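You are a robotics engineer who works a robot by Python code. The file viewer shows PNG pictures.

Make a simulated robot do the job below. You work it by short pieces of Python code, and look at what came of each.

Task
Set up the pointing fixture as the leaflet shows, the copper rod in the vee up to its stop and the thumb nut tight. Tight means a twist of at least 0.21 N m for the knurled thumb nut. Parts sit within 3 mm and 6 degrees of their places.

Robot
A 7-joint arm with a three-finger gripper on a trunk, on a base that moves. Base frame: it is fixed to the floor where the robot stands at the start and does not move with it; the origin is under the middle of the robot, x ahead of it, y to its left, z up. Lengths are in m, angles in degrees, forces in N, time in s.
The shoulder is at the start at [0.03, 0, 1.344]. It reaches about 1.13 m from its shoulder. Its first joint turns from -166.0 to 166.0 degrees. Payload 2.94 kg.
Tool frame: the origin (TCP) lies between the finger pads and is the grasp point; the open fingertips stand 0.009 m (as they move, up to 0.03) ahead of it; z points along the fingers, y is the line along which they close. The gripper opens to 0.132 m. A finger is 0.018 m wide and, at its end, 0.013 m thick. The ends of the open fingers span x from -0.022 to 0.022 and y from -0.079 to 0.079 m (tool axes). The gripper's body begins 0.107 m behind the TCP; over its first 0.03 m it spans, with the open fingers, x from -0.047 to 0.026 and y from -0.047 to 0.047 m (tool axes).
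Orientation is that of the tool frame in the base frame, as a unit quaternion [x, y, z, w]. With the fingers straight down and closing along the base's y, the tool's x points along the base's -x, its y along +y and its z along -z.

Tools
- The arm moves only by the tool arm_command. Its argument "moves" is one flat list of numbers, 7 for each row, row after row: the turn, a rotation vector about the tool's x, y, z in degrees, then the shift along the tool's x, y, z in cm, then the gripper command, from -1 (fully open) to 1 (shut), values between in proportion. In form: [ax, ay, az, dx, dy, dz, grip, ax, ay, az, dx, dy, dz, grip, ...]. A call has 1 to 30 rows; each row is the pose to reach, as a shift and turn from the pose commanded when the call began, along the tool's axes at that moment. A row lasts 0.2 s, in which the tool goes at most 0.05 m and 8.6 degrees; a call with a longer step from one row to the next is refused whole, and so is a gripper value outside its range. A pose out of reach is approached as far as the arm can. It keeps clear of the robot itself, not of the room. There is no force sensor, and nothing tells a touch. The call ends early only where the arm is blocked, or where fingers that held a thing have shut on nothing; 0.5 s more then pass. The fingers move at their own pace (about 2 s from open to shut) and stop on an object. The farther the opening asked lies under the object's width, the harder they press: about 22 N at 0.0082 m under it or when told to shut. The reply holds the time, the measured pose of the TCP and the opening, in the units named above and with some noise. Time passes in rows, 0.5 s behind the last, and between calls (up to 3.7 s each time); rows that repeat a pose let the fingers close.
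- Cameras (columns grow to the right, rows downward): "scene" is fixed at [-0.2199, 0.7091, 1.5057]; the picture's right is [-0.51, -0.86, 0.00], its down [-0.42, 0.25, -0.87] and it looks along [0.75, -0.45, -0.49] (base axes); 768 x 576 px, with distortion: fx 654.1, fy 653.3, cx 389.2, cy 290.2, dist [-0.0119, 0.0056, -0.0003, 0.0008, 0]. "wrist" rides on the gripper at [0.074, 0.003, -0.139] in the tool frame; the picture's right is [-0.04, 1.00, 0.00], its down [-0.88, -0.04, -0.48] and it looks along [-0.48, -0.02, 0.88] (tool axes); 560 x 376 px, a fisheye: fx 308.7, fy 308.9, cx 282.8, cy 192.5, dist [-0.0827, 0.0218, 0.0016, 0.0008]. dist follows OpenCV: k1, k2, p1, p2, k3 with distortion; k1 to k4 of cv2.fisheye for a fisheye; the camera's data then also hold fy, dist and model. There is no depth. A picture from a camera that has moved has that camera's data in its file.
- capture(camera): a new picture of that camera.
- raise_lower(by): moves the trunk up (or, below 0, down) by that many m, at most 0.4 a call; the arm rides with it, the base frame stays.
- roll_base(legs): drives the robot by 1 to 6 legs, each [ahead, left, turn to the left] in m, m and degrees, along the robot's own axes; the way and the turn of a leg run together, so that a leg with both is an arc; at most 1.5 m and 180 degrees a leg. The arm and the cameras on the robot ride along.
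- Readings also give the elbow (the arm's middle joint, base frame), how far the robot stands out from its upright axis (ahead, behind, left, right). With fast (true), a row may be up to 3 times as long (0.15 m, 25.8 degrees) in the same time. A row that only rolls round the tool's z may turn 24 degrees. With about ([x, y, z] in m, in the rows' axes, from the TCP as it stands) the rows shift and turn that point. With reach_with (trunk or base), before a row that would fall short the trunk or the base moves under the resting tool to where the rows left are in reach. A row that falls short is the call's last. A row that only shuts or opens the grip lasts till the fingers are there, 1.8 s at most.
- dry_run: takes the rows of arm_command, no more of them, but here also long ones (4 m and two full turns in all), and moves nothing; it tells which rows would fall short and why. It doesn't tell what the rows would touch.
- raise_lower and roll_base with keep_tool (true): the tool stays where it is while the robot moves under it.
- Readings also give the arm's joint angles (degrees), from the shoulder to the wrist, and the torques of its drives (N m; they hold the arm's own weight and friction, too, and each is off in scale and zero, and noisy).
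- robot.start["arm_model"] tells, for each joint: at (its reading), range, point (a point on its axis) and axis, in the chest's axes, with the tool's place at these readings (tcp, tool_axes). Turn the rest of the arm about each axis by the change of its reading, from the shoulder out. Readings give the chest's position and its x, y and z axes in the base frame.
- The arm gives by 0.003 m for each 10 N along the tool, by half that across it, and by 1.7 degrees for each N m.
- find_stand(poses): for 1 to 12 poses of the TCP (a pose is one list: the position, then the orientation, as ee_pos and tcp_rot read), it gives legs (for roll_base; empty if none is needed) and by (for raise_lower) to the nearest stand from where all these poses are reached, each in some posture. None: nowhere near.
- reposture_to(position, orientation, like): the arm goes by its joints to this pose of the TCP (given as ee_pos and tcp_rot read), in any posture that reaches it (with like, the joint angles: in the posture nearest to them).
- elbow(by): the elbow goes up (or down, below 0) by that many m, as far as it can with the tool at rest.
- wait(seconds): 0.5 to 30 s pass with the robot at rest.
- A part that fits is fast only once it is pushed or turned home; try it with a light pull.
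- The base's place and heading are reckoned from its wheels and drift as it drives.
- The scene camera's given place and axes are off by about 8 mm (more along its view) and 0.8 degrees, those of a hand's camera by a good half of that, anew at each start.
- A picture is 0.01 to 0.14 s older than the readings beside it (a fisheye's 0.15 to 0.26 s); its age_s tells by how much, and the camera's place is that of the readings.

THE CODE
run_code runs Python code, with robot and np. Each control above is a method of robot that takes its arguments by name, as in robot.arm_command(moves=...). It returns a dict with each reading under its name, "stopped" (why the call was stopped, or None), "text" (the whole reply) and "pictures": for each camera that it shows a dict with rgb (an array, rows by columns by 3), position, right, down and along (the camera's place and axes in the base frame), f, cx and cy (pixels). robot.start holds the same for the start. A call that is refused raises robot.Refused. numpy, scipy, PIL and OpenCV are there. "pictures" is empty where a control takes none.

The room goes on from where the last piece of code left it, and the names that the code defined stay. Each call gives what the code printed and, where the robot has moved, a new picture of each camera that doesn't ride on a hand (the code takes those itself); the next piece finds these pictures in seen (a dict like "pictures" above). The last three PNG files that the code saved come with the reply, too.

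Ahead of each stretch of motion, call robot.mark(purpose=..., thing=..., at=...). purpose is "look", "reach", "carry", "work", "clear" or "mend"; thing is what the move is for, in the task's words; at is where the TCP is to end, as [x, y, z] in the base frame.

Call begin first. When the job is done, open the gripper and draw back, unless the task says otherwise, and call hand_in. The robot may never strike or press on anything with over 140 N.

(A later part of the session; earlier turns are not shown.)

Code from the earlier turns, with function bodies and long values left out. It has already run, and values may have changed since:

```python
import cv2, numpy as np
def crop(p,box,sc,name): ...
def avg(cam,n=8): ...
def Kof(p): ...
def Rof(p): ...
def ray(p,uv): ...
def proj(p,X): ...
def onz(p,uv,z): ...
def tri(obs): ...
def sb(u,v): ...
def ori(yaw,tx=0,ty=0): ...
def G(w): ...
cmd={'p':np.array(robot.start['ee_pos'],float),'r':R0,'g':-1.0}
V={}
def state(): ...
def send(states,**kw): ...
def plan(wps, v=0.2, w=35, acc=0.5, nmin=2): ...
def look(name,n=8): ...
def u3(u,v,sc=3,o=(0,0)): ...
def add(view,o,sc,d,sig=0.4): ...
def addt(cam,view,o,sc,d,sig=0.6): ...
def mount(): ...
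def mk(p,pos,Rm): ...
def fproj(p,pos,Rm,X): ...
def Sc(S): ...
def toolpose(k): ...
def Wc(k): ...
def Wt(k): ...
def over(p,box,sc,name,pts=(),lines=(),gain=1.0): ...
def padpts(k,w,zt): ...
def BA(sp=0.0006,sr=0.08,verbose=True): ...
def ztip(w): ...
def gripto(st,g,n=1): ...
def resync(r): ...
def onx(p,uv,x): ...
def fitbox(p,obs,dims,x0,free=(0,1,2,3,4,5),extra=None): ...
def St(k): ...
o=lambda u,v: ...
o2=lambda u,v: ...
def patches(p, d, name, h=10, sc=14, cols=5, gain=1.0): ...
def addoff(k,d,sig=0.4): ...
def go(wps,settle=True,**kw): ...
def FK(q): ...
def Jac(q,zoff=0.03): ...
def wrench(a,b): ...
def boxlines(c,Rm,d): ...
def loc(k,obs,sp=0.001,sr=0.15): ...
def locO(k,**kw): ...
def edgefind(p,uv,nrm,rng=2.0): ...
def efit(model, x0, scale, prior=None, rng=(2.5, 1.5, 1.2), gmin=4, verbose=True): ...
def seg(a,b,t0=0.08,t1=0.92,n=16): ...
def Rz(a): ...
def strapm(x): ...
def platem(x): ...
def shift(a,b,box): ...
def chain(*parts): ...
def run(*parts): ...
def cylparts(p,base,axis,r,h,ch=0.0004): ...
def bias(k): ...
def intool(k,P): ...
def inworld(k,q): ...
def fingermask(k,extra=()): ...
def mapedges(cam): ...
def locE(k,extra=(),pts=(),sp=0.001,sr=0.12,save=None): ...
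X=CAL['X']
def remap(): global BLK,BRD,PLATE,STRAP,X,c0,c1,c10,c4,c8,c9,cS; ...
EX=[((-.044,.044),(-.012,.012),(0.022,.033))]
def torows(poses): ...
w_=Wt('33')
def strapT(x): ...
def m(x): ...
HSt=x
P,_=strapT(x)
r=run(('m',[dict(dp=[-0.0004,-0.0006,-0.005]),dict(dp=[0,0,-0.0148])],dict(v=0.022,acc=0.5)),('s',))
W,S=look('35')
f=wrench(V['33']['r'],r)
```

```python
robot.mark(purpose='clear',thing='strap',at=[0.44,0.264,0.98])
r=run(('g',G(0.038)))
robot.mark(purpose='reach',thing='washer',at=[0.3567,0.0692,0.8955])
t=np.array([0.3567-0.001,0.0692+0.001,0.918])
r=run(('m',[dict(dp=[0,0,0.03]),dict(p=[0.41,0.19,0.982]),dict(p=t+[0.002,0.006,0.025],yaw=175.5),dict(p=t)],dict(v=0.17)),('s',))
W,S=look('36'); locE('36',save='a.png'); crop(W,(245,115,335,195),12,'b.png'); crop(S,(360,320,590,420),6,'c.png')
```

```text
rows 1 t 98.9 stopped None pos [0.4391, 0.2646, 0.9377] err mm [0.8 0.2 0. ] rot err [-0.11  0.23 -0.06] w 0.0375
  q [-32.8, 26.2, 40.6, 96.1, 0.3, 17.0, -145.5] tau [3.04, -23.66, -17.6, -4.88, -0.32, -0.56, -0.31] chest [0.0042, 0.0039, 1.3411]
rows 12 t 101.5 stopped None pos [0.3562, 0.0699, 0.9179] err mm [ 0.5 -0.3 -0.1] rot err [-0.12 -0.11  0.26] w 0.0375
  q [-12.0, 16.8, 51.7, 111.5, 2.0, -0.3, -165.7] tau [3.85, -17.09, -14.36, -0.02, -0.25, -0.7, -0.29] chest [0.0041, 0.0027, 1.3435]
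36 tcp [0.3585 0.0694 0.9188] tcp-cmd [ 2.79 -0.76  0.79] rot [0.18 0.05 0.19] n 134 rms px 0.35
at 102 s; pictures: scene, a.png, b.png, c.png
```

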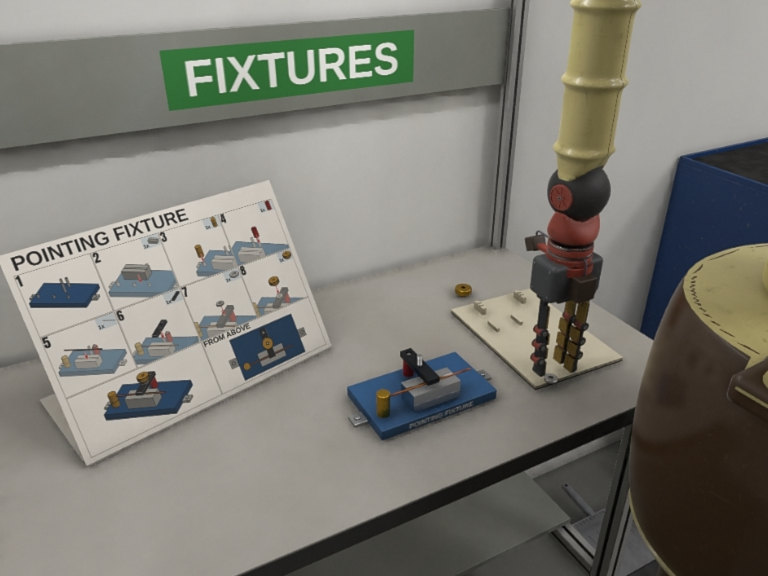

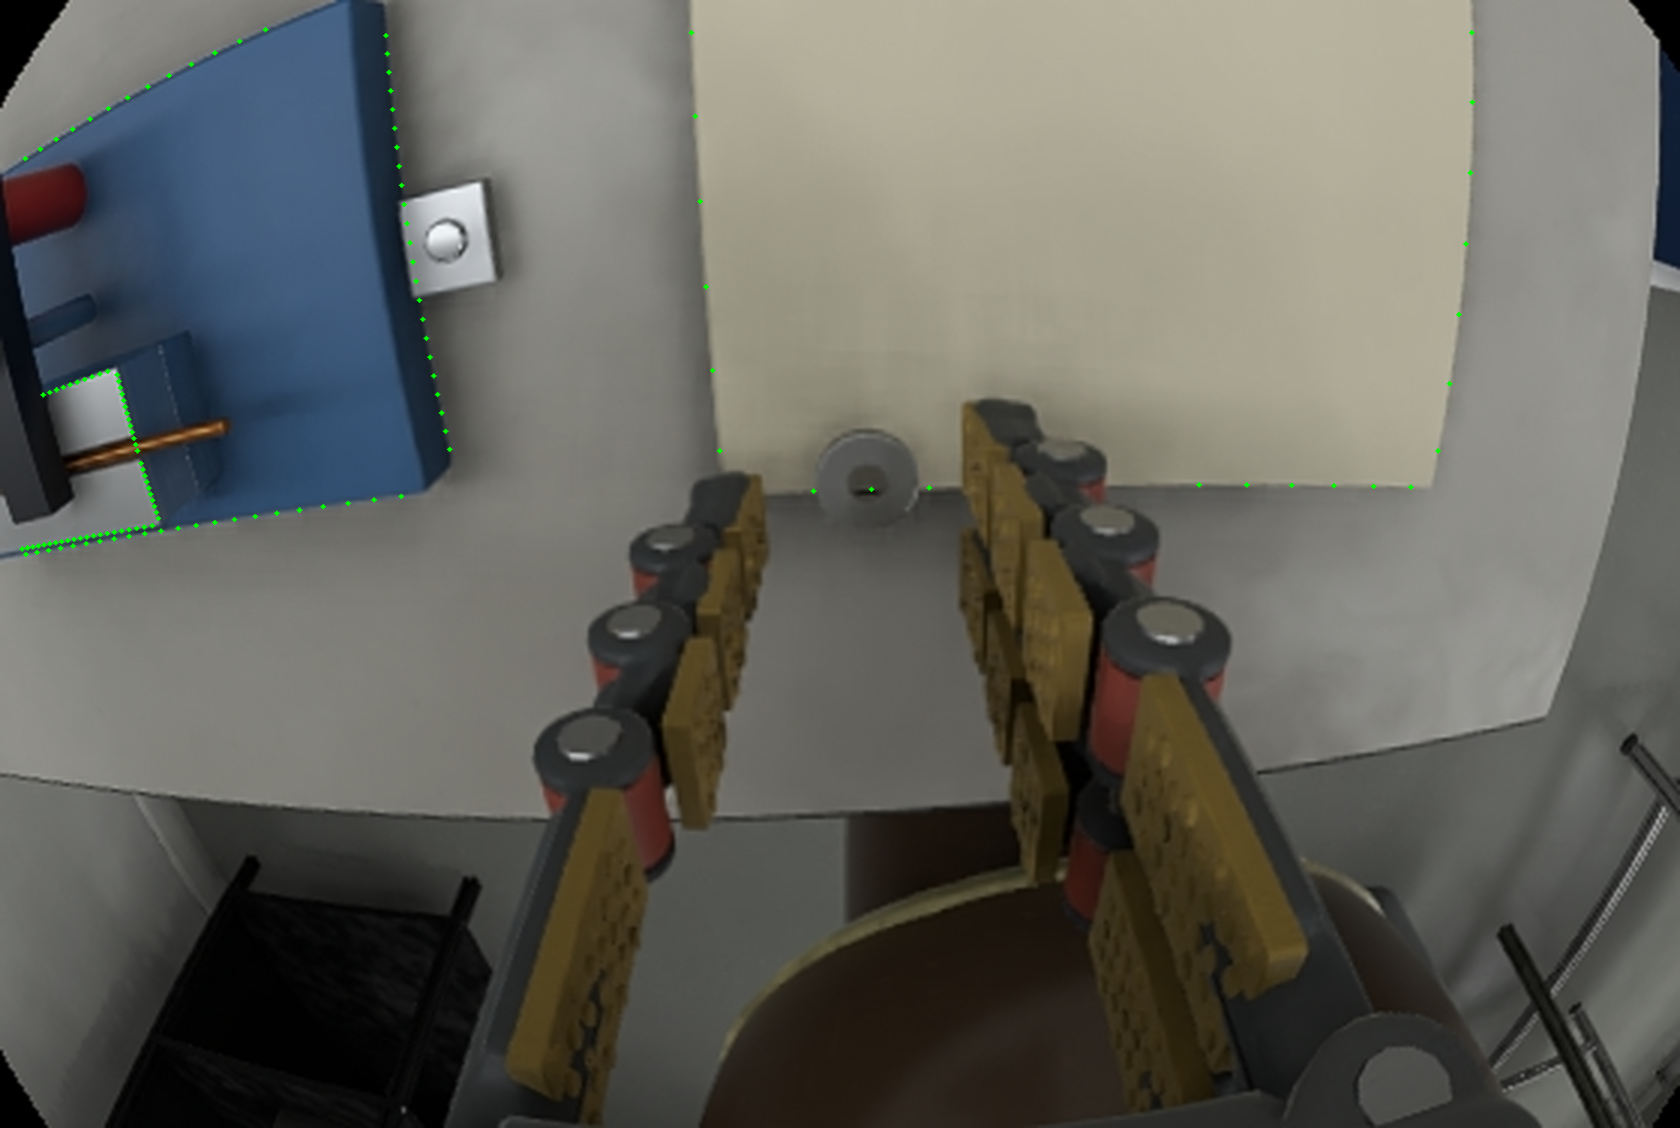

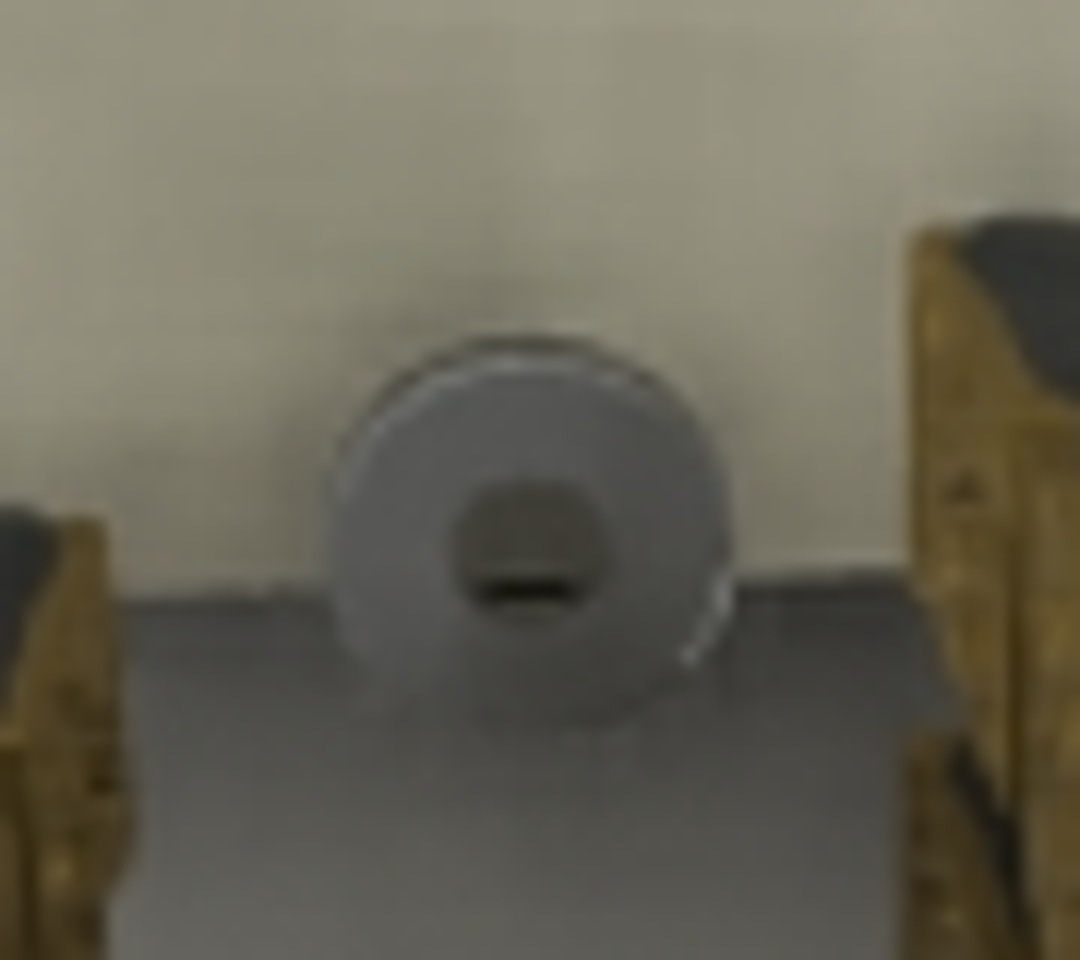

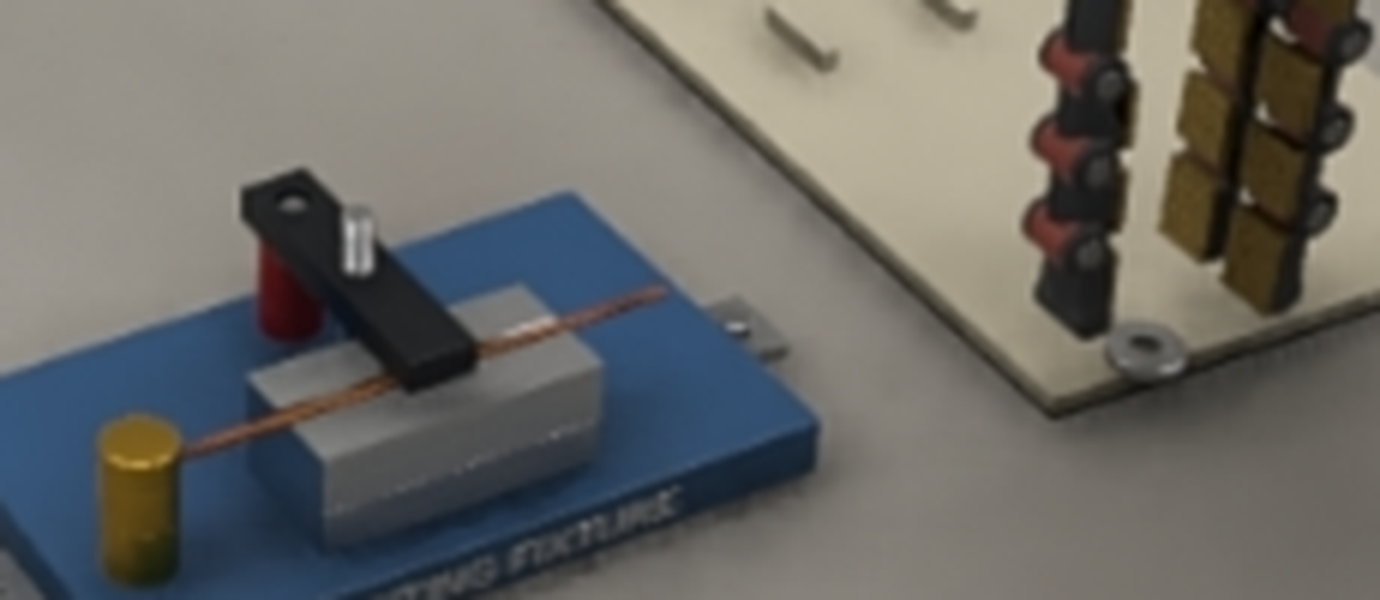

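```python
c=Wc('36'); wc=onz(c,u3(531,551,12,(245,115)),0.8692); print(wc,intool('36',wc)*1e3)
r=run(('m',[dict(dp=[-0.0012,0.0002,-0.008]),dict(dp=[0,0,-0.0135])],dict(v=0.04)),('s',))
W,S=look('37'); locE('37'); print(wrench(V['36']['r'],r),intool('37',X['washer'])*1e3)
over(Wc('37'),(235,115,345,205),10,'b.png',[X['washer']]+padpts('37',.038,.03),gain=1.4); over(Sc(S),(525,350,585,400),18,'c.png',padpts('37',.038,.03),gain=1.3)
```

```text
[0.3564 0.0688 0.8692] [-1.9835  0.9939 49.5913]
rows 7 t 103.0 stopped None pos [0.3555, 0.0694, 0.8973] err mm [ 1.  -1.   0.8] rot err [-0.   -0.11  0.14] w 0.0375
  q [-12.1, 17.1, 56.4, 107.3, 0.4, -1.0, -163.9] tau [3.35, -16.97, -12.59, 0.18, -0.37, -0.4, -0.23] chest [0.0041, 0.0025, 1.3435]
37 tcp [0.356  0.0696 0.8969] tcp-cmd [ 1.48 -0.84  0.39] rot [0.17 0.   0.16] n 106 rms px 0.29
(array([ 1.15, -1.49,  1.81,  0.  , -0.02,  0.01]), array([ 0.05, -0.88,  0.71, -0.47, -0.12,  0.03,  0.05])) [ 0.725   0.3739 27.6518]
at 103 s; pictures: scene, b.png, c.png
```

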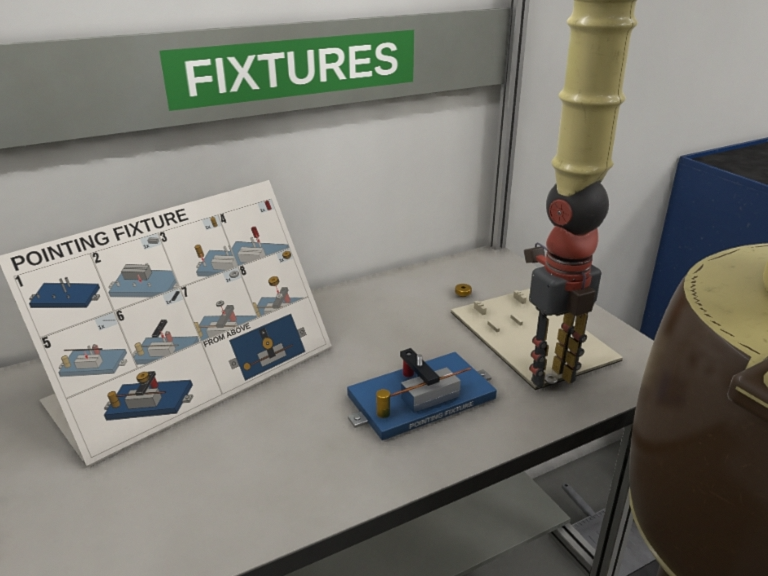

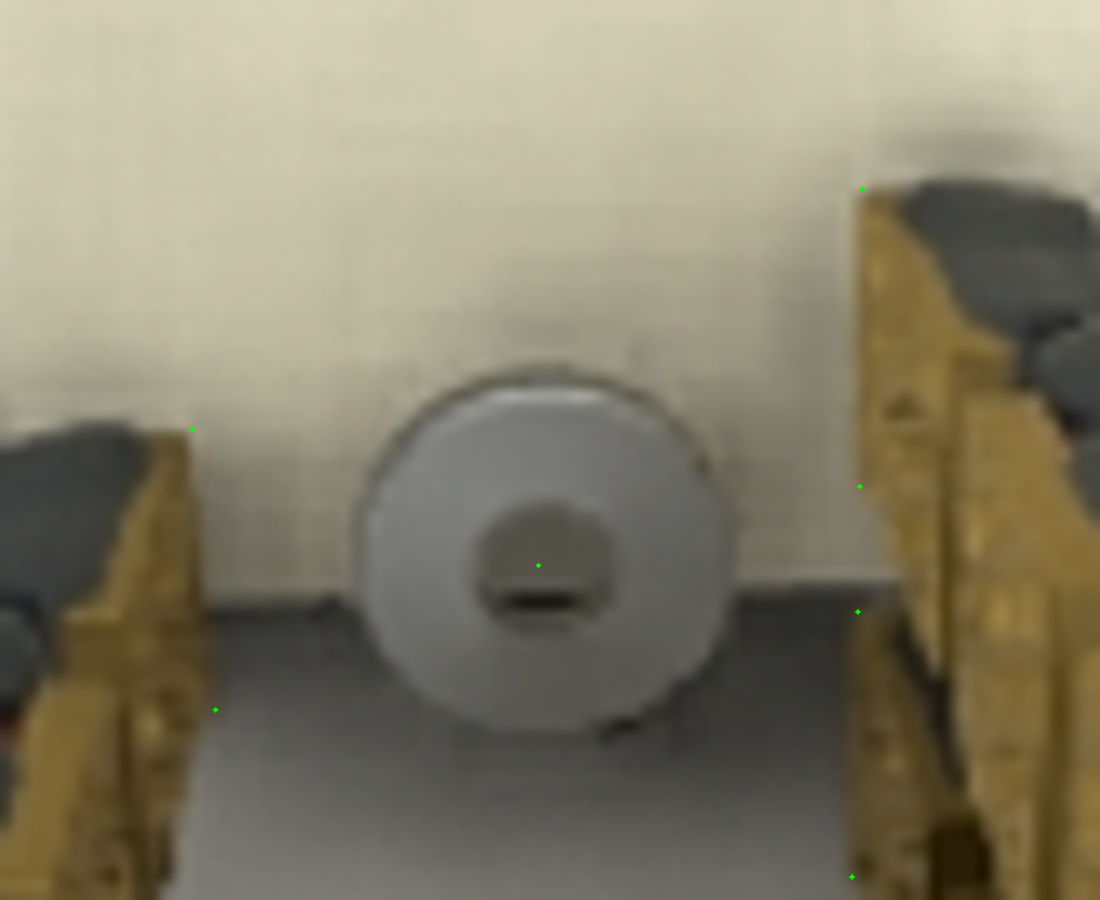

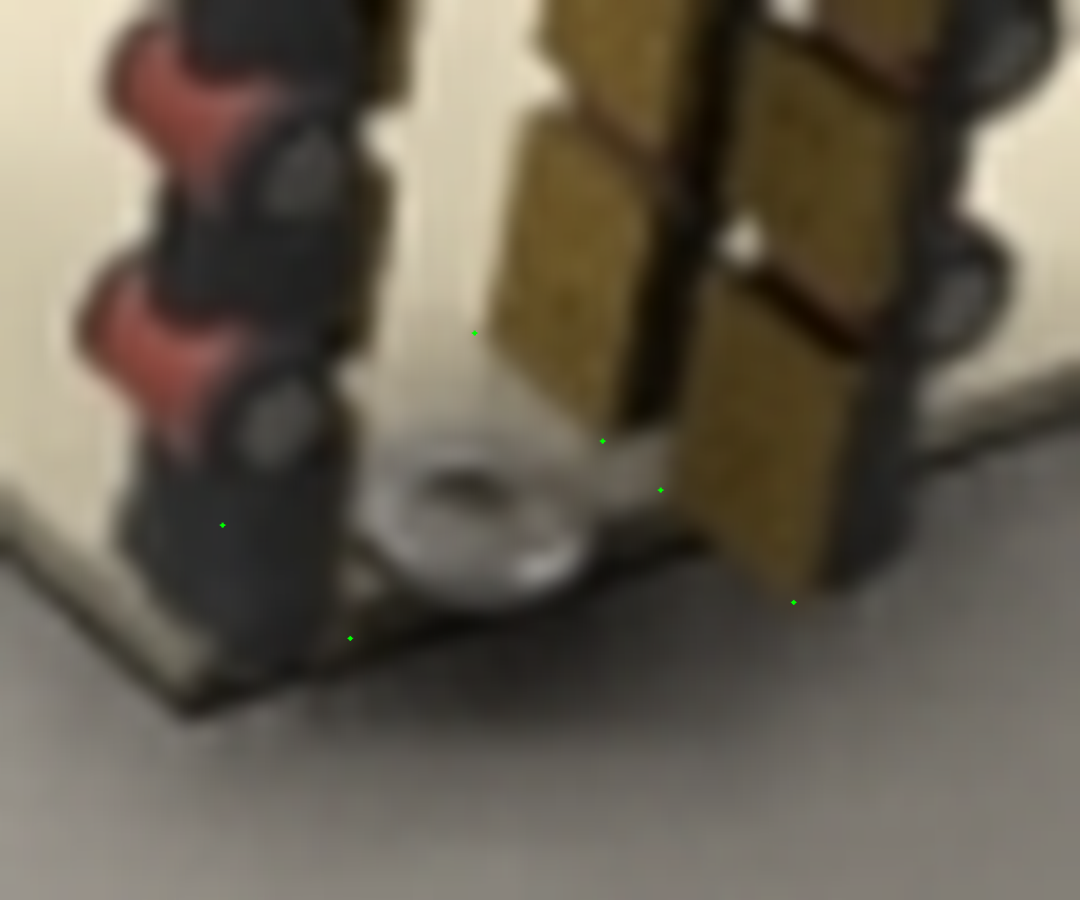

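```python
r=run(('m',[dict(dp=[0.0006,-0.0003,-0.0016])],dict(v=0.02,acc=0.1)),('g',1.0,2))
W,S=look('38'); locE('38'); print(wrench(V['37']['r'],r),intool('38',X['washer'])*1e3)
over(Wc('38'),(235,115,345,205),9,'b.png',[X['washer']],gain=1.4); over(Sc(S),(525,350,585,400),12,'c.png',gain=1.3)
```

```text
rows 4 t 105.0 stopped None pos [0.3559, 0.0709, 0.897] err mm [0.8 0.8 2.1] rot err [-0.12 -0.11  0.37] w 0.0205
  q [-12.0, 17.2, 56.4, 107.0, -1.2, -0.9, -162.6] tau [5.03, -15.37, -12.59, -0.21, -0.36, -0.64, -0.21] chest [0.0052, 0.0032, 1.3427]
38 tcp [0.3559 0.0699 0.896 ] tcp-cmd [ 0.84 -0.2   1.06] rot [ 0.2  -0.06  0.26] n 104 rms px 0.34
(array([-2.02,  4.72,  4.27,  0.  , -0.01,  0.01]), array([ 0.01,  0.63, -0.47,  0.13, -0.02,  0.  ,  0.01])) [ 0.7569  0.7317 26.7167]
at 105 s; pictures: scene, b.png, c.png
```

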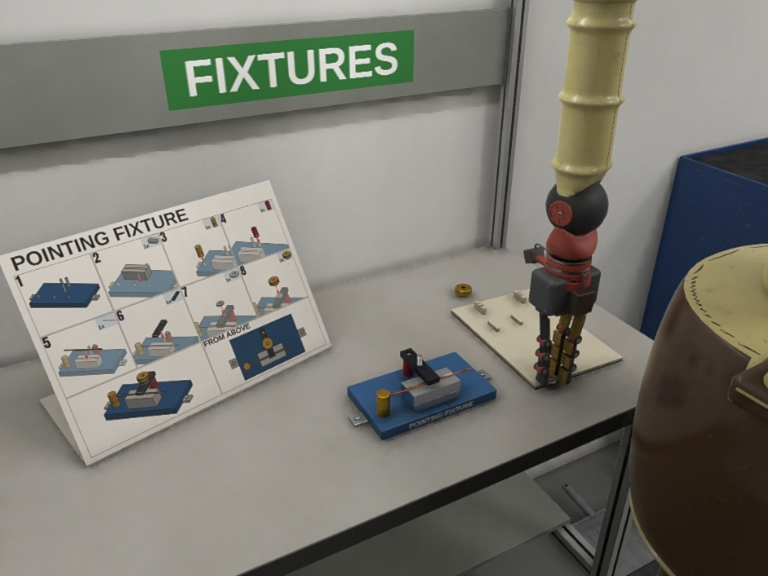

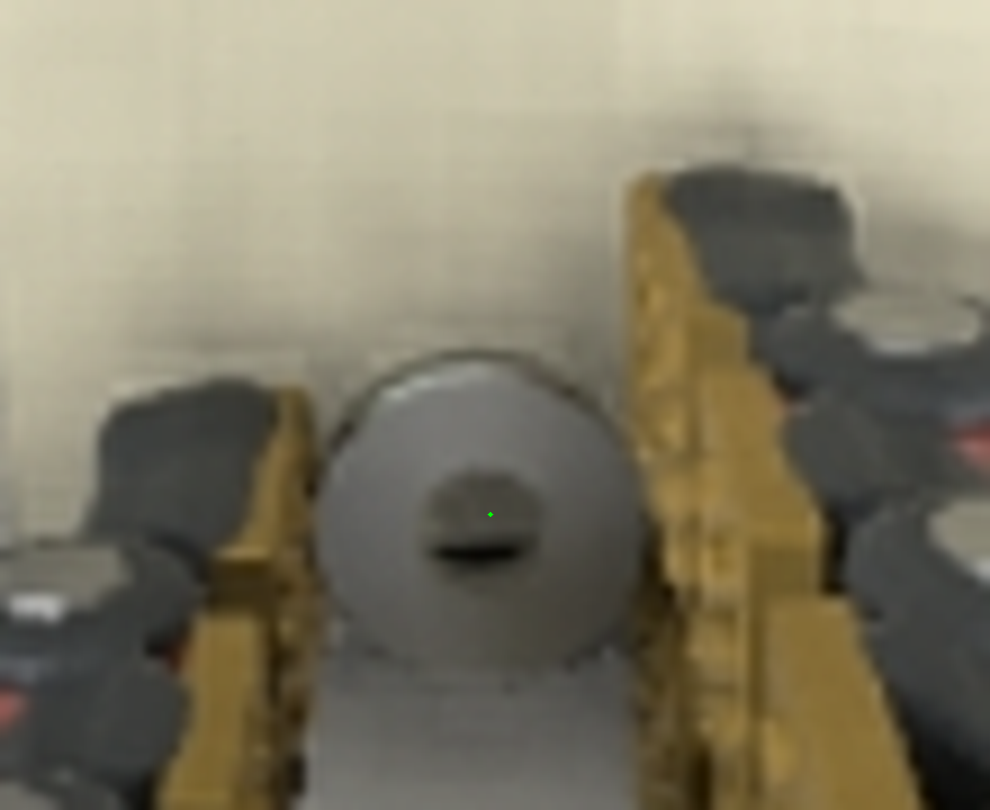

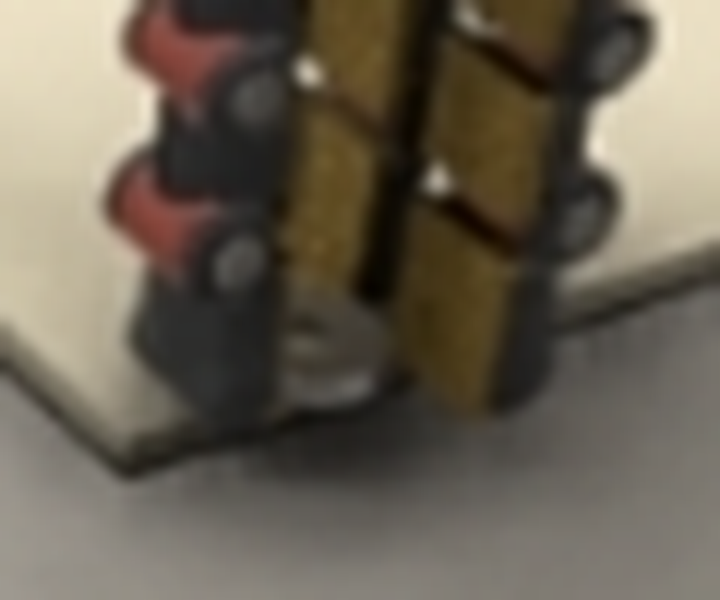

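```python
robot.mark(purpose='carry',thing='washer',at=[0.4398,0.2644,0.947])
t=np.array([0.4398-0.0016,0.2641+0.0003+0.0005,0.968])
r=run(('m',[dict(dp=[0.001,0.002,0.025]),dict(p=[0.405,0.18,0.985],yaw=177.8),dict(p=t+[0,-0.001,0.011]),dict(p=t)],dict(v=0.13,acc=0.8)),('s',))
W,S=look('39'); EX=[((-.012,.012),(-.012,.012),(0.025,.033))]; locE('39',EX,save='a.png')
print(intool('39',X['stud'])*1e3)
over(Wc('39'),(235,75,345,205),9,'b.png',[X['stud'],X['post']],gain=1.4); over(Sc(S),(390,325,450,385),14,'c.png',[X['stud']],gain=1.3)
```

```text
rows 16 t 108.3 stopped None pos [0.4393, 0.2637, 0.9687] err mm [ 1.1 -1.2  0.7] rot err [-0.12 -0.11  0.14] w 0.0205
  q [-32.8, 20.8, 43.3, 95.6, -0.3, 19.9, -144.9] tau [3.6, -23.79, -17.83, -4.79, -0.23, -0.64, -0.24] chest [0.005, 0.0039, 1.3427]
39 tcp [0.4392 0.2637 0.9692] tcp-cmd [ 1.03 -1.23  1.21] rot [-0.04 -0.08  0.21] n 67 rms px 0.27
[ 0.5451 -0.5117 37.4793]
at 108 s; pictures: scene, a.png, b.png, c.png
```

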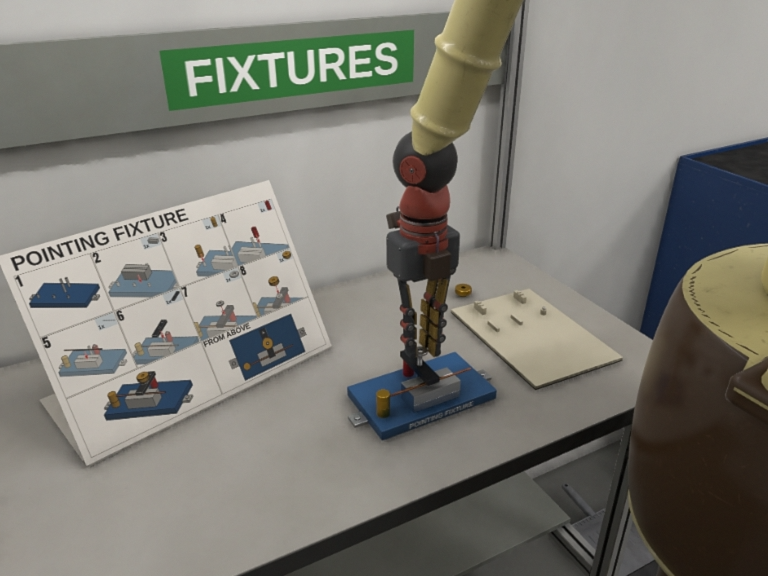

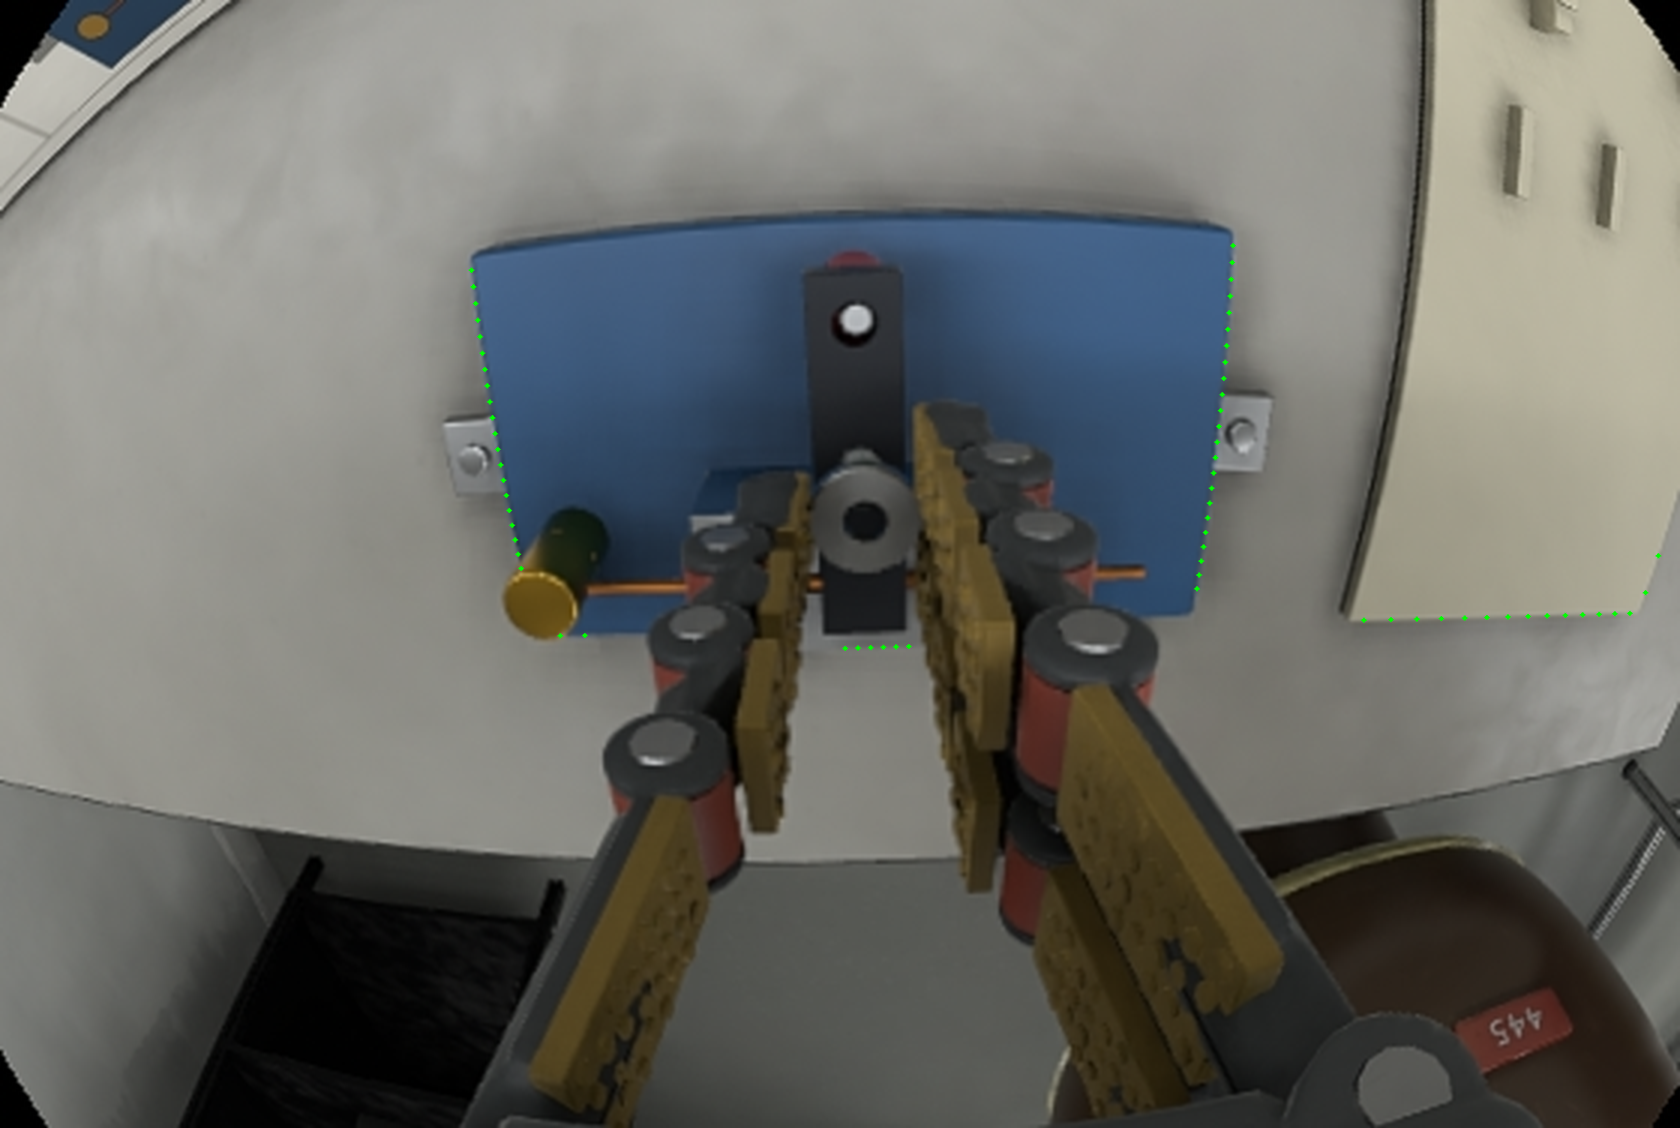

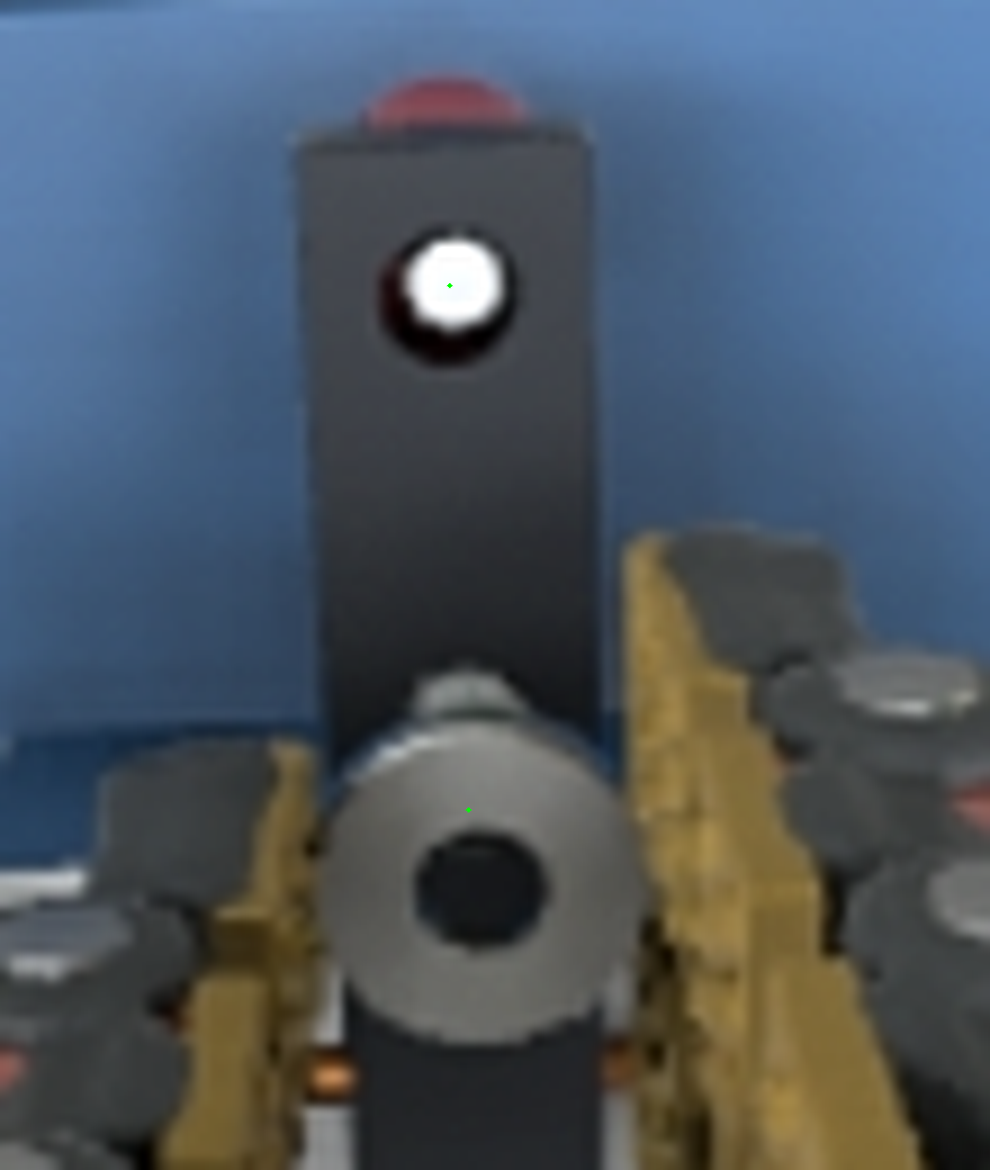

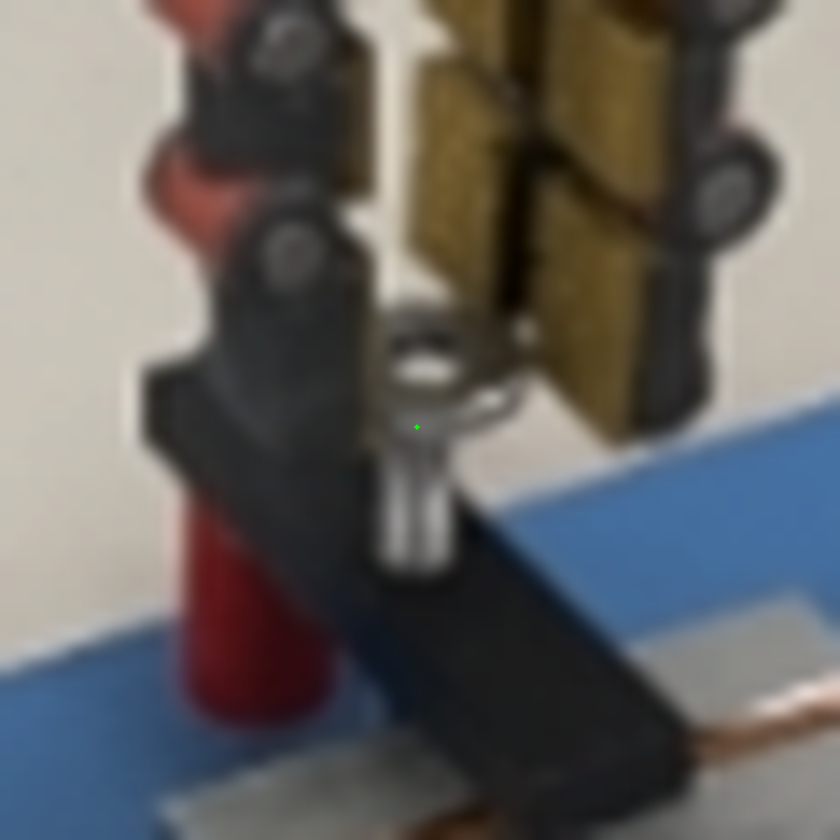

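```python
locE('39',EX,pts=[(X['post'],u3(454,282,9,(235,75)))])
w_=Wt('39'); s_=St('39')
def m(x):
    ax=np.array([x[3],x[4],-1]); ax/=np.linalg.norm(ax); b=x[:3]-ax*0.004; a=cylparts(w_,b,ax,x[5],0.004); 
    return [(w_,a['arc'](0.004,0,6.1,24,x[6])),(w_,a['arc'](0.0035,1.9,4.4,14,x[5]-.0001)),(w_,a['arc'](0.0005,.5,1.2,6,x[5]-.0001)),(w_,a['arc'](0.0005,-.5,-1.2,6,x[5]-.0001))]
t=onz(w_,u3(482,889,9,(235,75)),0.0267); print(t)
x=efit(m,[t[0],t[1],0.0267,0,0,0.011,0.0043],[.001,.001,.001,.05,.05,.001,.001],prior=[.002,.002,.0004,.05,.05,.0003,.001]); print(x*1e3); HW=x
b=cylparts(s_,x[:3]+[0,0,.004],[0,0,-1],0.011,0.004)
over(s_,(405,335,440,370),28,'c.png',[],[b['arc'](0.004,0,6.29,40),b['arc'](0.004,0,6.29,40,.0043),b['botnear']],gain=1.3)
print((X['stud']-inworld('39',x[:3]))*1e3)
```

```text
39 tcp [0.4391 0.2638 0.9691] tcp-cmd [ 0.87 -1.12  1.14] rot [-0.09 -0.11  0.24] n 67 rms px 0.29
[-0.0003  0.0002  0.0267]
edge means [(0.01, 24), (-0.2, 14), (0.17, 5), (-0.48, 6)] sd [0.0002 0.0001 0.0004 0.0346 0.0263 0.0001 0.0001]
[ -0.4534   0.0971  26.7361 100.5063 -16.6626  10.6883   4.1026]
[  1.1762   0.4726 -10.6743]
at 108 s; pictures: c.png
```

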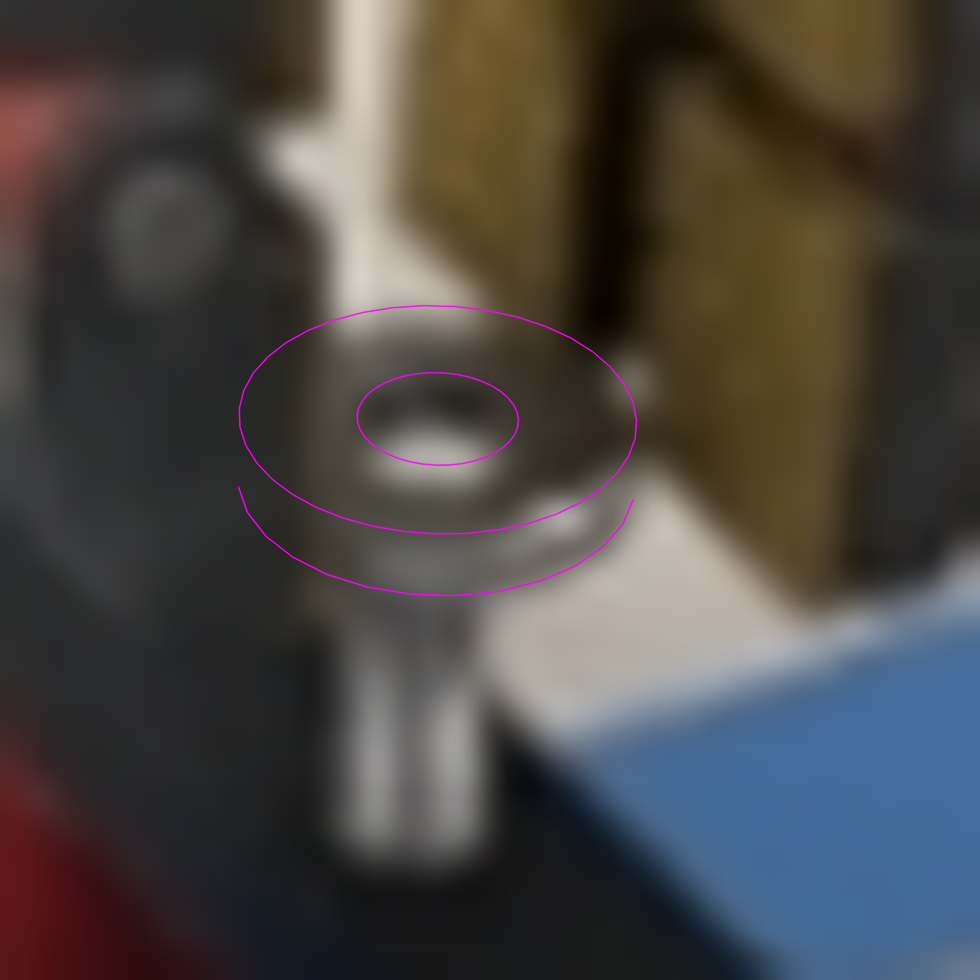

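```python
r=run(('m',[dict(dp=[0.0009,0.0002,-0.003]),dict(dp=[0,0,-0.0022])],dict(v=0.015,acc=0.4)),('s',))
W,S=look('40'); locE('40',EX); print(wrench(V['39']['r'],r),intool('40',X['stud'])*1e3)
over(Wc('40'),(255,140,320,200),14,'b.png',[X['stud']],gain=1.5); over(Sc(S),(400,335,440,375),20,'c.png',[X['stud']],gain=1.3)
```

```text
rows 5 t 109.4 stopped None pos [0.4409, 0.2645, 0.9629] err mm [ 1.8 -0.6  0.1] rot err [-0.12 -0.11  0.14] w 0.0205
  q [-32.8, 21.5, 43.4, 95.1, -0.4, 19.7, -144.8] tau [3.71, -23.85, -17.98, -4.85, -0.37, -0.7, -0.27] chest [0.005, 0.0039, 1.3427]
40 tcp [0.4405 0.2637 0.9625] tcp-cmd [ 1.36 -1.41 -0.27] rot [-0.06 -0.06  0.24] n 66 rms px 0.25
(array([-0.49,  0.44,  0.01,  0.01,  0.01, -0.04]), array([-0.15,  0.01, -0.04,  0.06, -0.03, -0.  ,  0.01])) [-0.6611 -0.4521 30.8052]
at 109 s; pictures: scene, b.png, c.png
```

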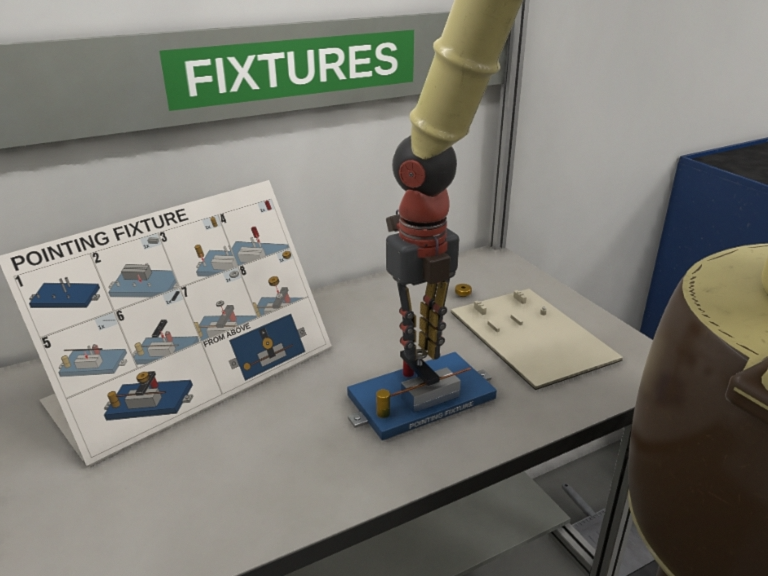

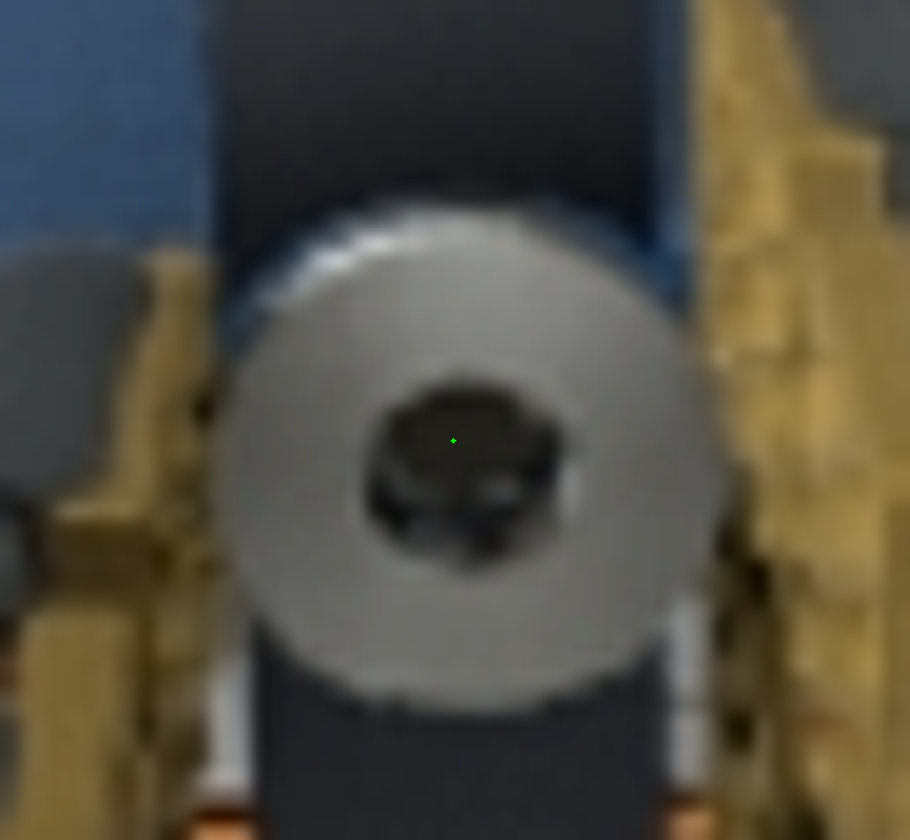

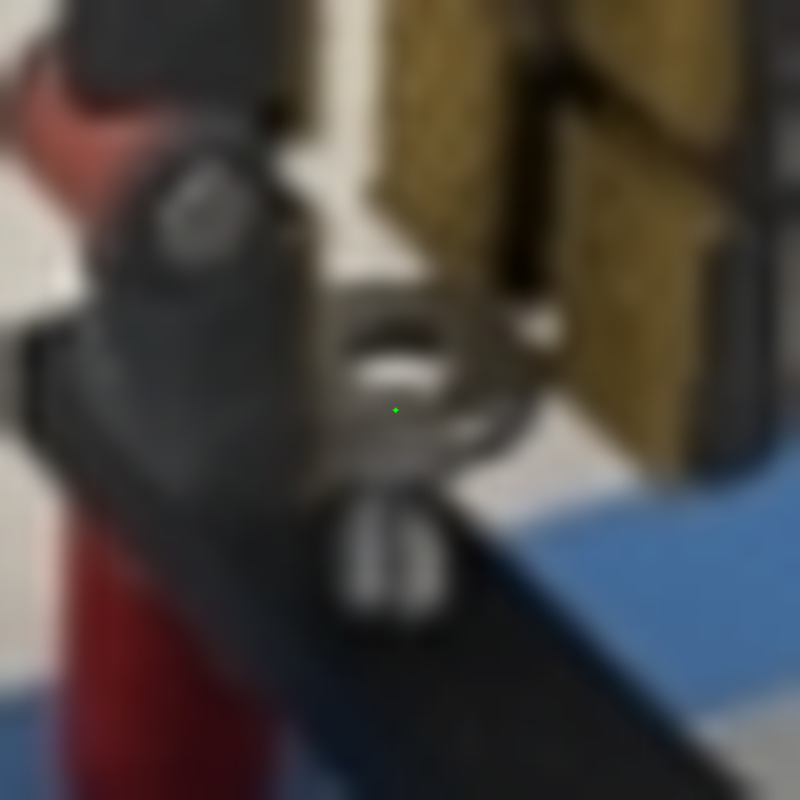

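```python
r=run(('m',[dict(dp=[-0.0002,0.0003,-0.0008]),dict(dp=[0,0,-0.0037])],dict(v=0.01,acc=0.3)))
W,S=look('41',6); locE('41',EX); f=wrench(V['39']['r'],r); print(f,intool('41',X['stud'])*1e3)
over(Wc('41'),(255,140,320,200),10,'a.png',[X['stud']],gain=1.5)
if f[0][2]<3.5 and bias('41')[2]<0.001 and shift(V['40']['W'],W,(272,183,304,196))[1]>0.95 and np.abs(shift(V['40']['W'],W,(272,183,304,196))[0]).max()<0.5:
    r=run(('m',[dict(p=[cmd['p'][0],cmd['p'][1],0.9472])],dict(v=0.02,acc=0.4)),('s',))
    W,S=look('42'); locE('42',EX); print(wrench(V['39']['r'],r),intool('42',X['stud'])*1e3)
    over(Wc('42'),(255,140,320,200),10,'b.png',[X['stud']],gain=1.5)
over(Sc(S),(400,335,440,375),16,'c.png',[X['stud']],gain=1.3)
```

```text
rows 4 t 110.4 stopped None pos [0.4408, 0.2643, 0.9581] err mm [ 1.9 -1.1 -0.2] rot err [-0.23 -0.11  0.14] w 0.0205
  q [-32.9, 22.0, 43.6, 94.8, -0.5, 19.3, -144.6] tau [2.69, -24.89, -17.72, -4.6, -0.38, -0.67, -0.21] chest [0.0051, 0.0039, 1.3427]
41 tcp [0.4403 0.2637 0.9587] tcp-cmd [ 1.38 -1.69  0.36] rot [-0.04 -0.08  0.22] n 66 rms px 0.25
(array([ 0.38, -0.25, -0.78,  0.03,  0.07, -0.04]), array([-0.67, -0.75,  0.36,  0.25, -0.13, -0.04,  0.07])) [-0.4904 -0.4287 26.9299]
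rows 6 t 111.8 stopped None pos [0.4397, 0.2651, 0.947] err mm [ 0.8 -0.3 -0.2] rot err [-0.23 -0.11  0.14] w 0.0205
  q [-33.0, 23.3, 44.0, 94.0, -0.5, 18.5, -144.6] tau [3.19, -22.54, -18.43, -5.01, -0.22, -0.65, -0.25] chest [0.0049, 0.0037, 1.3427]
42 tcp [0.4367 0.2635 0.9473] tcp-cmd [-2.16 -1.91  0.09] rot [ 0.52 -0.17  0.43] n 60 rms px 0.6
(array([ 0.05, -0.66,  0.53,  0.03, -0.03, -0.02]), array([-0.11,  1.08, -0.66, -0.14, -0.02,  0.04,  0.01])) [ 3.0361 -0.5936 15.5748]
at 112 s; pictures: scene, a.png, b.png, c.png
```

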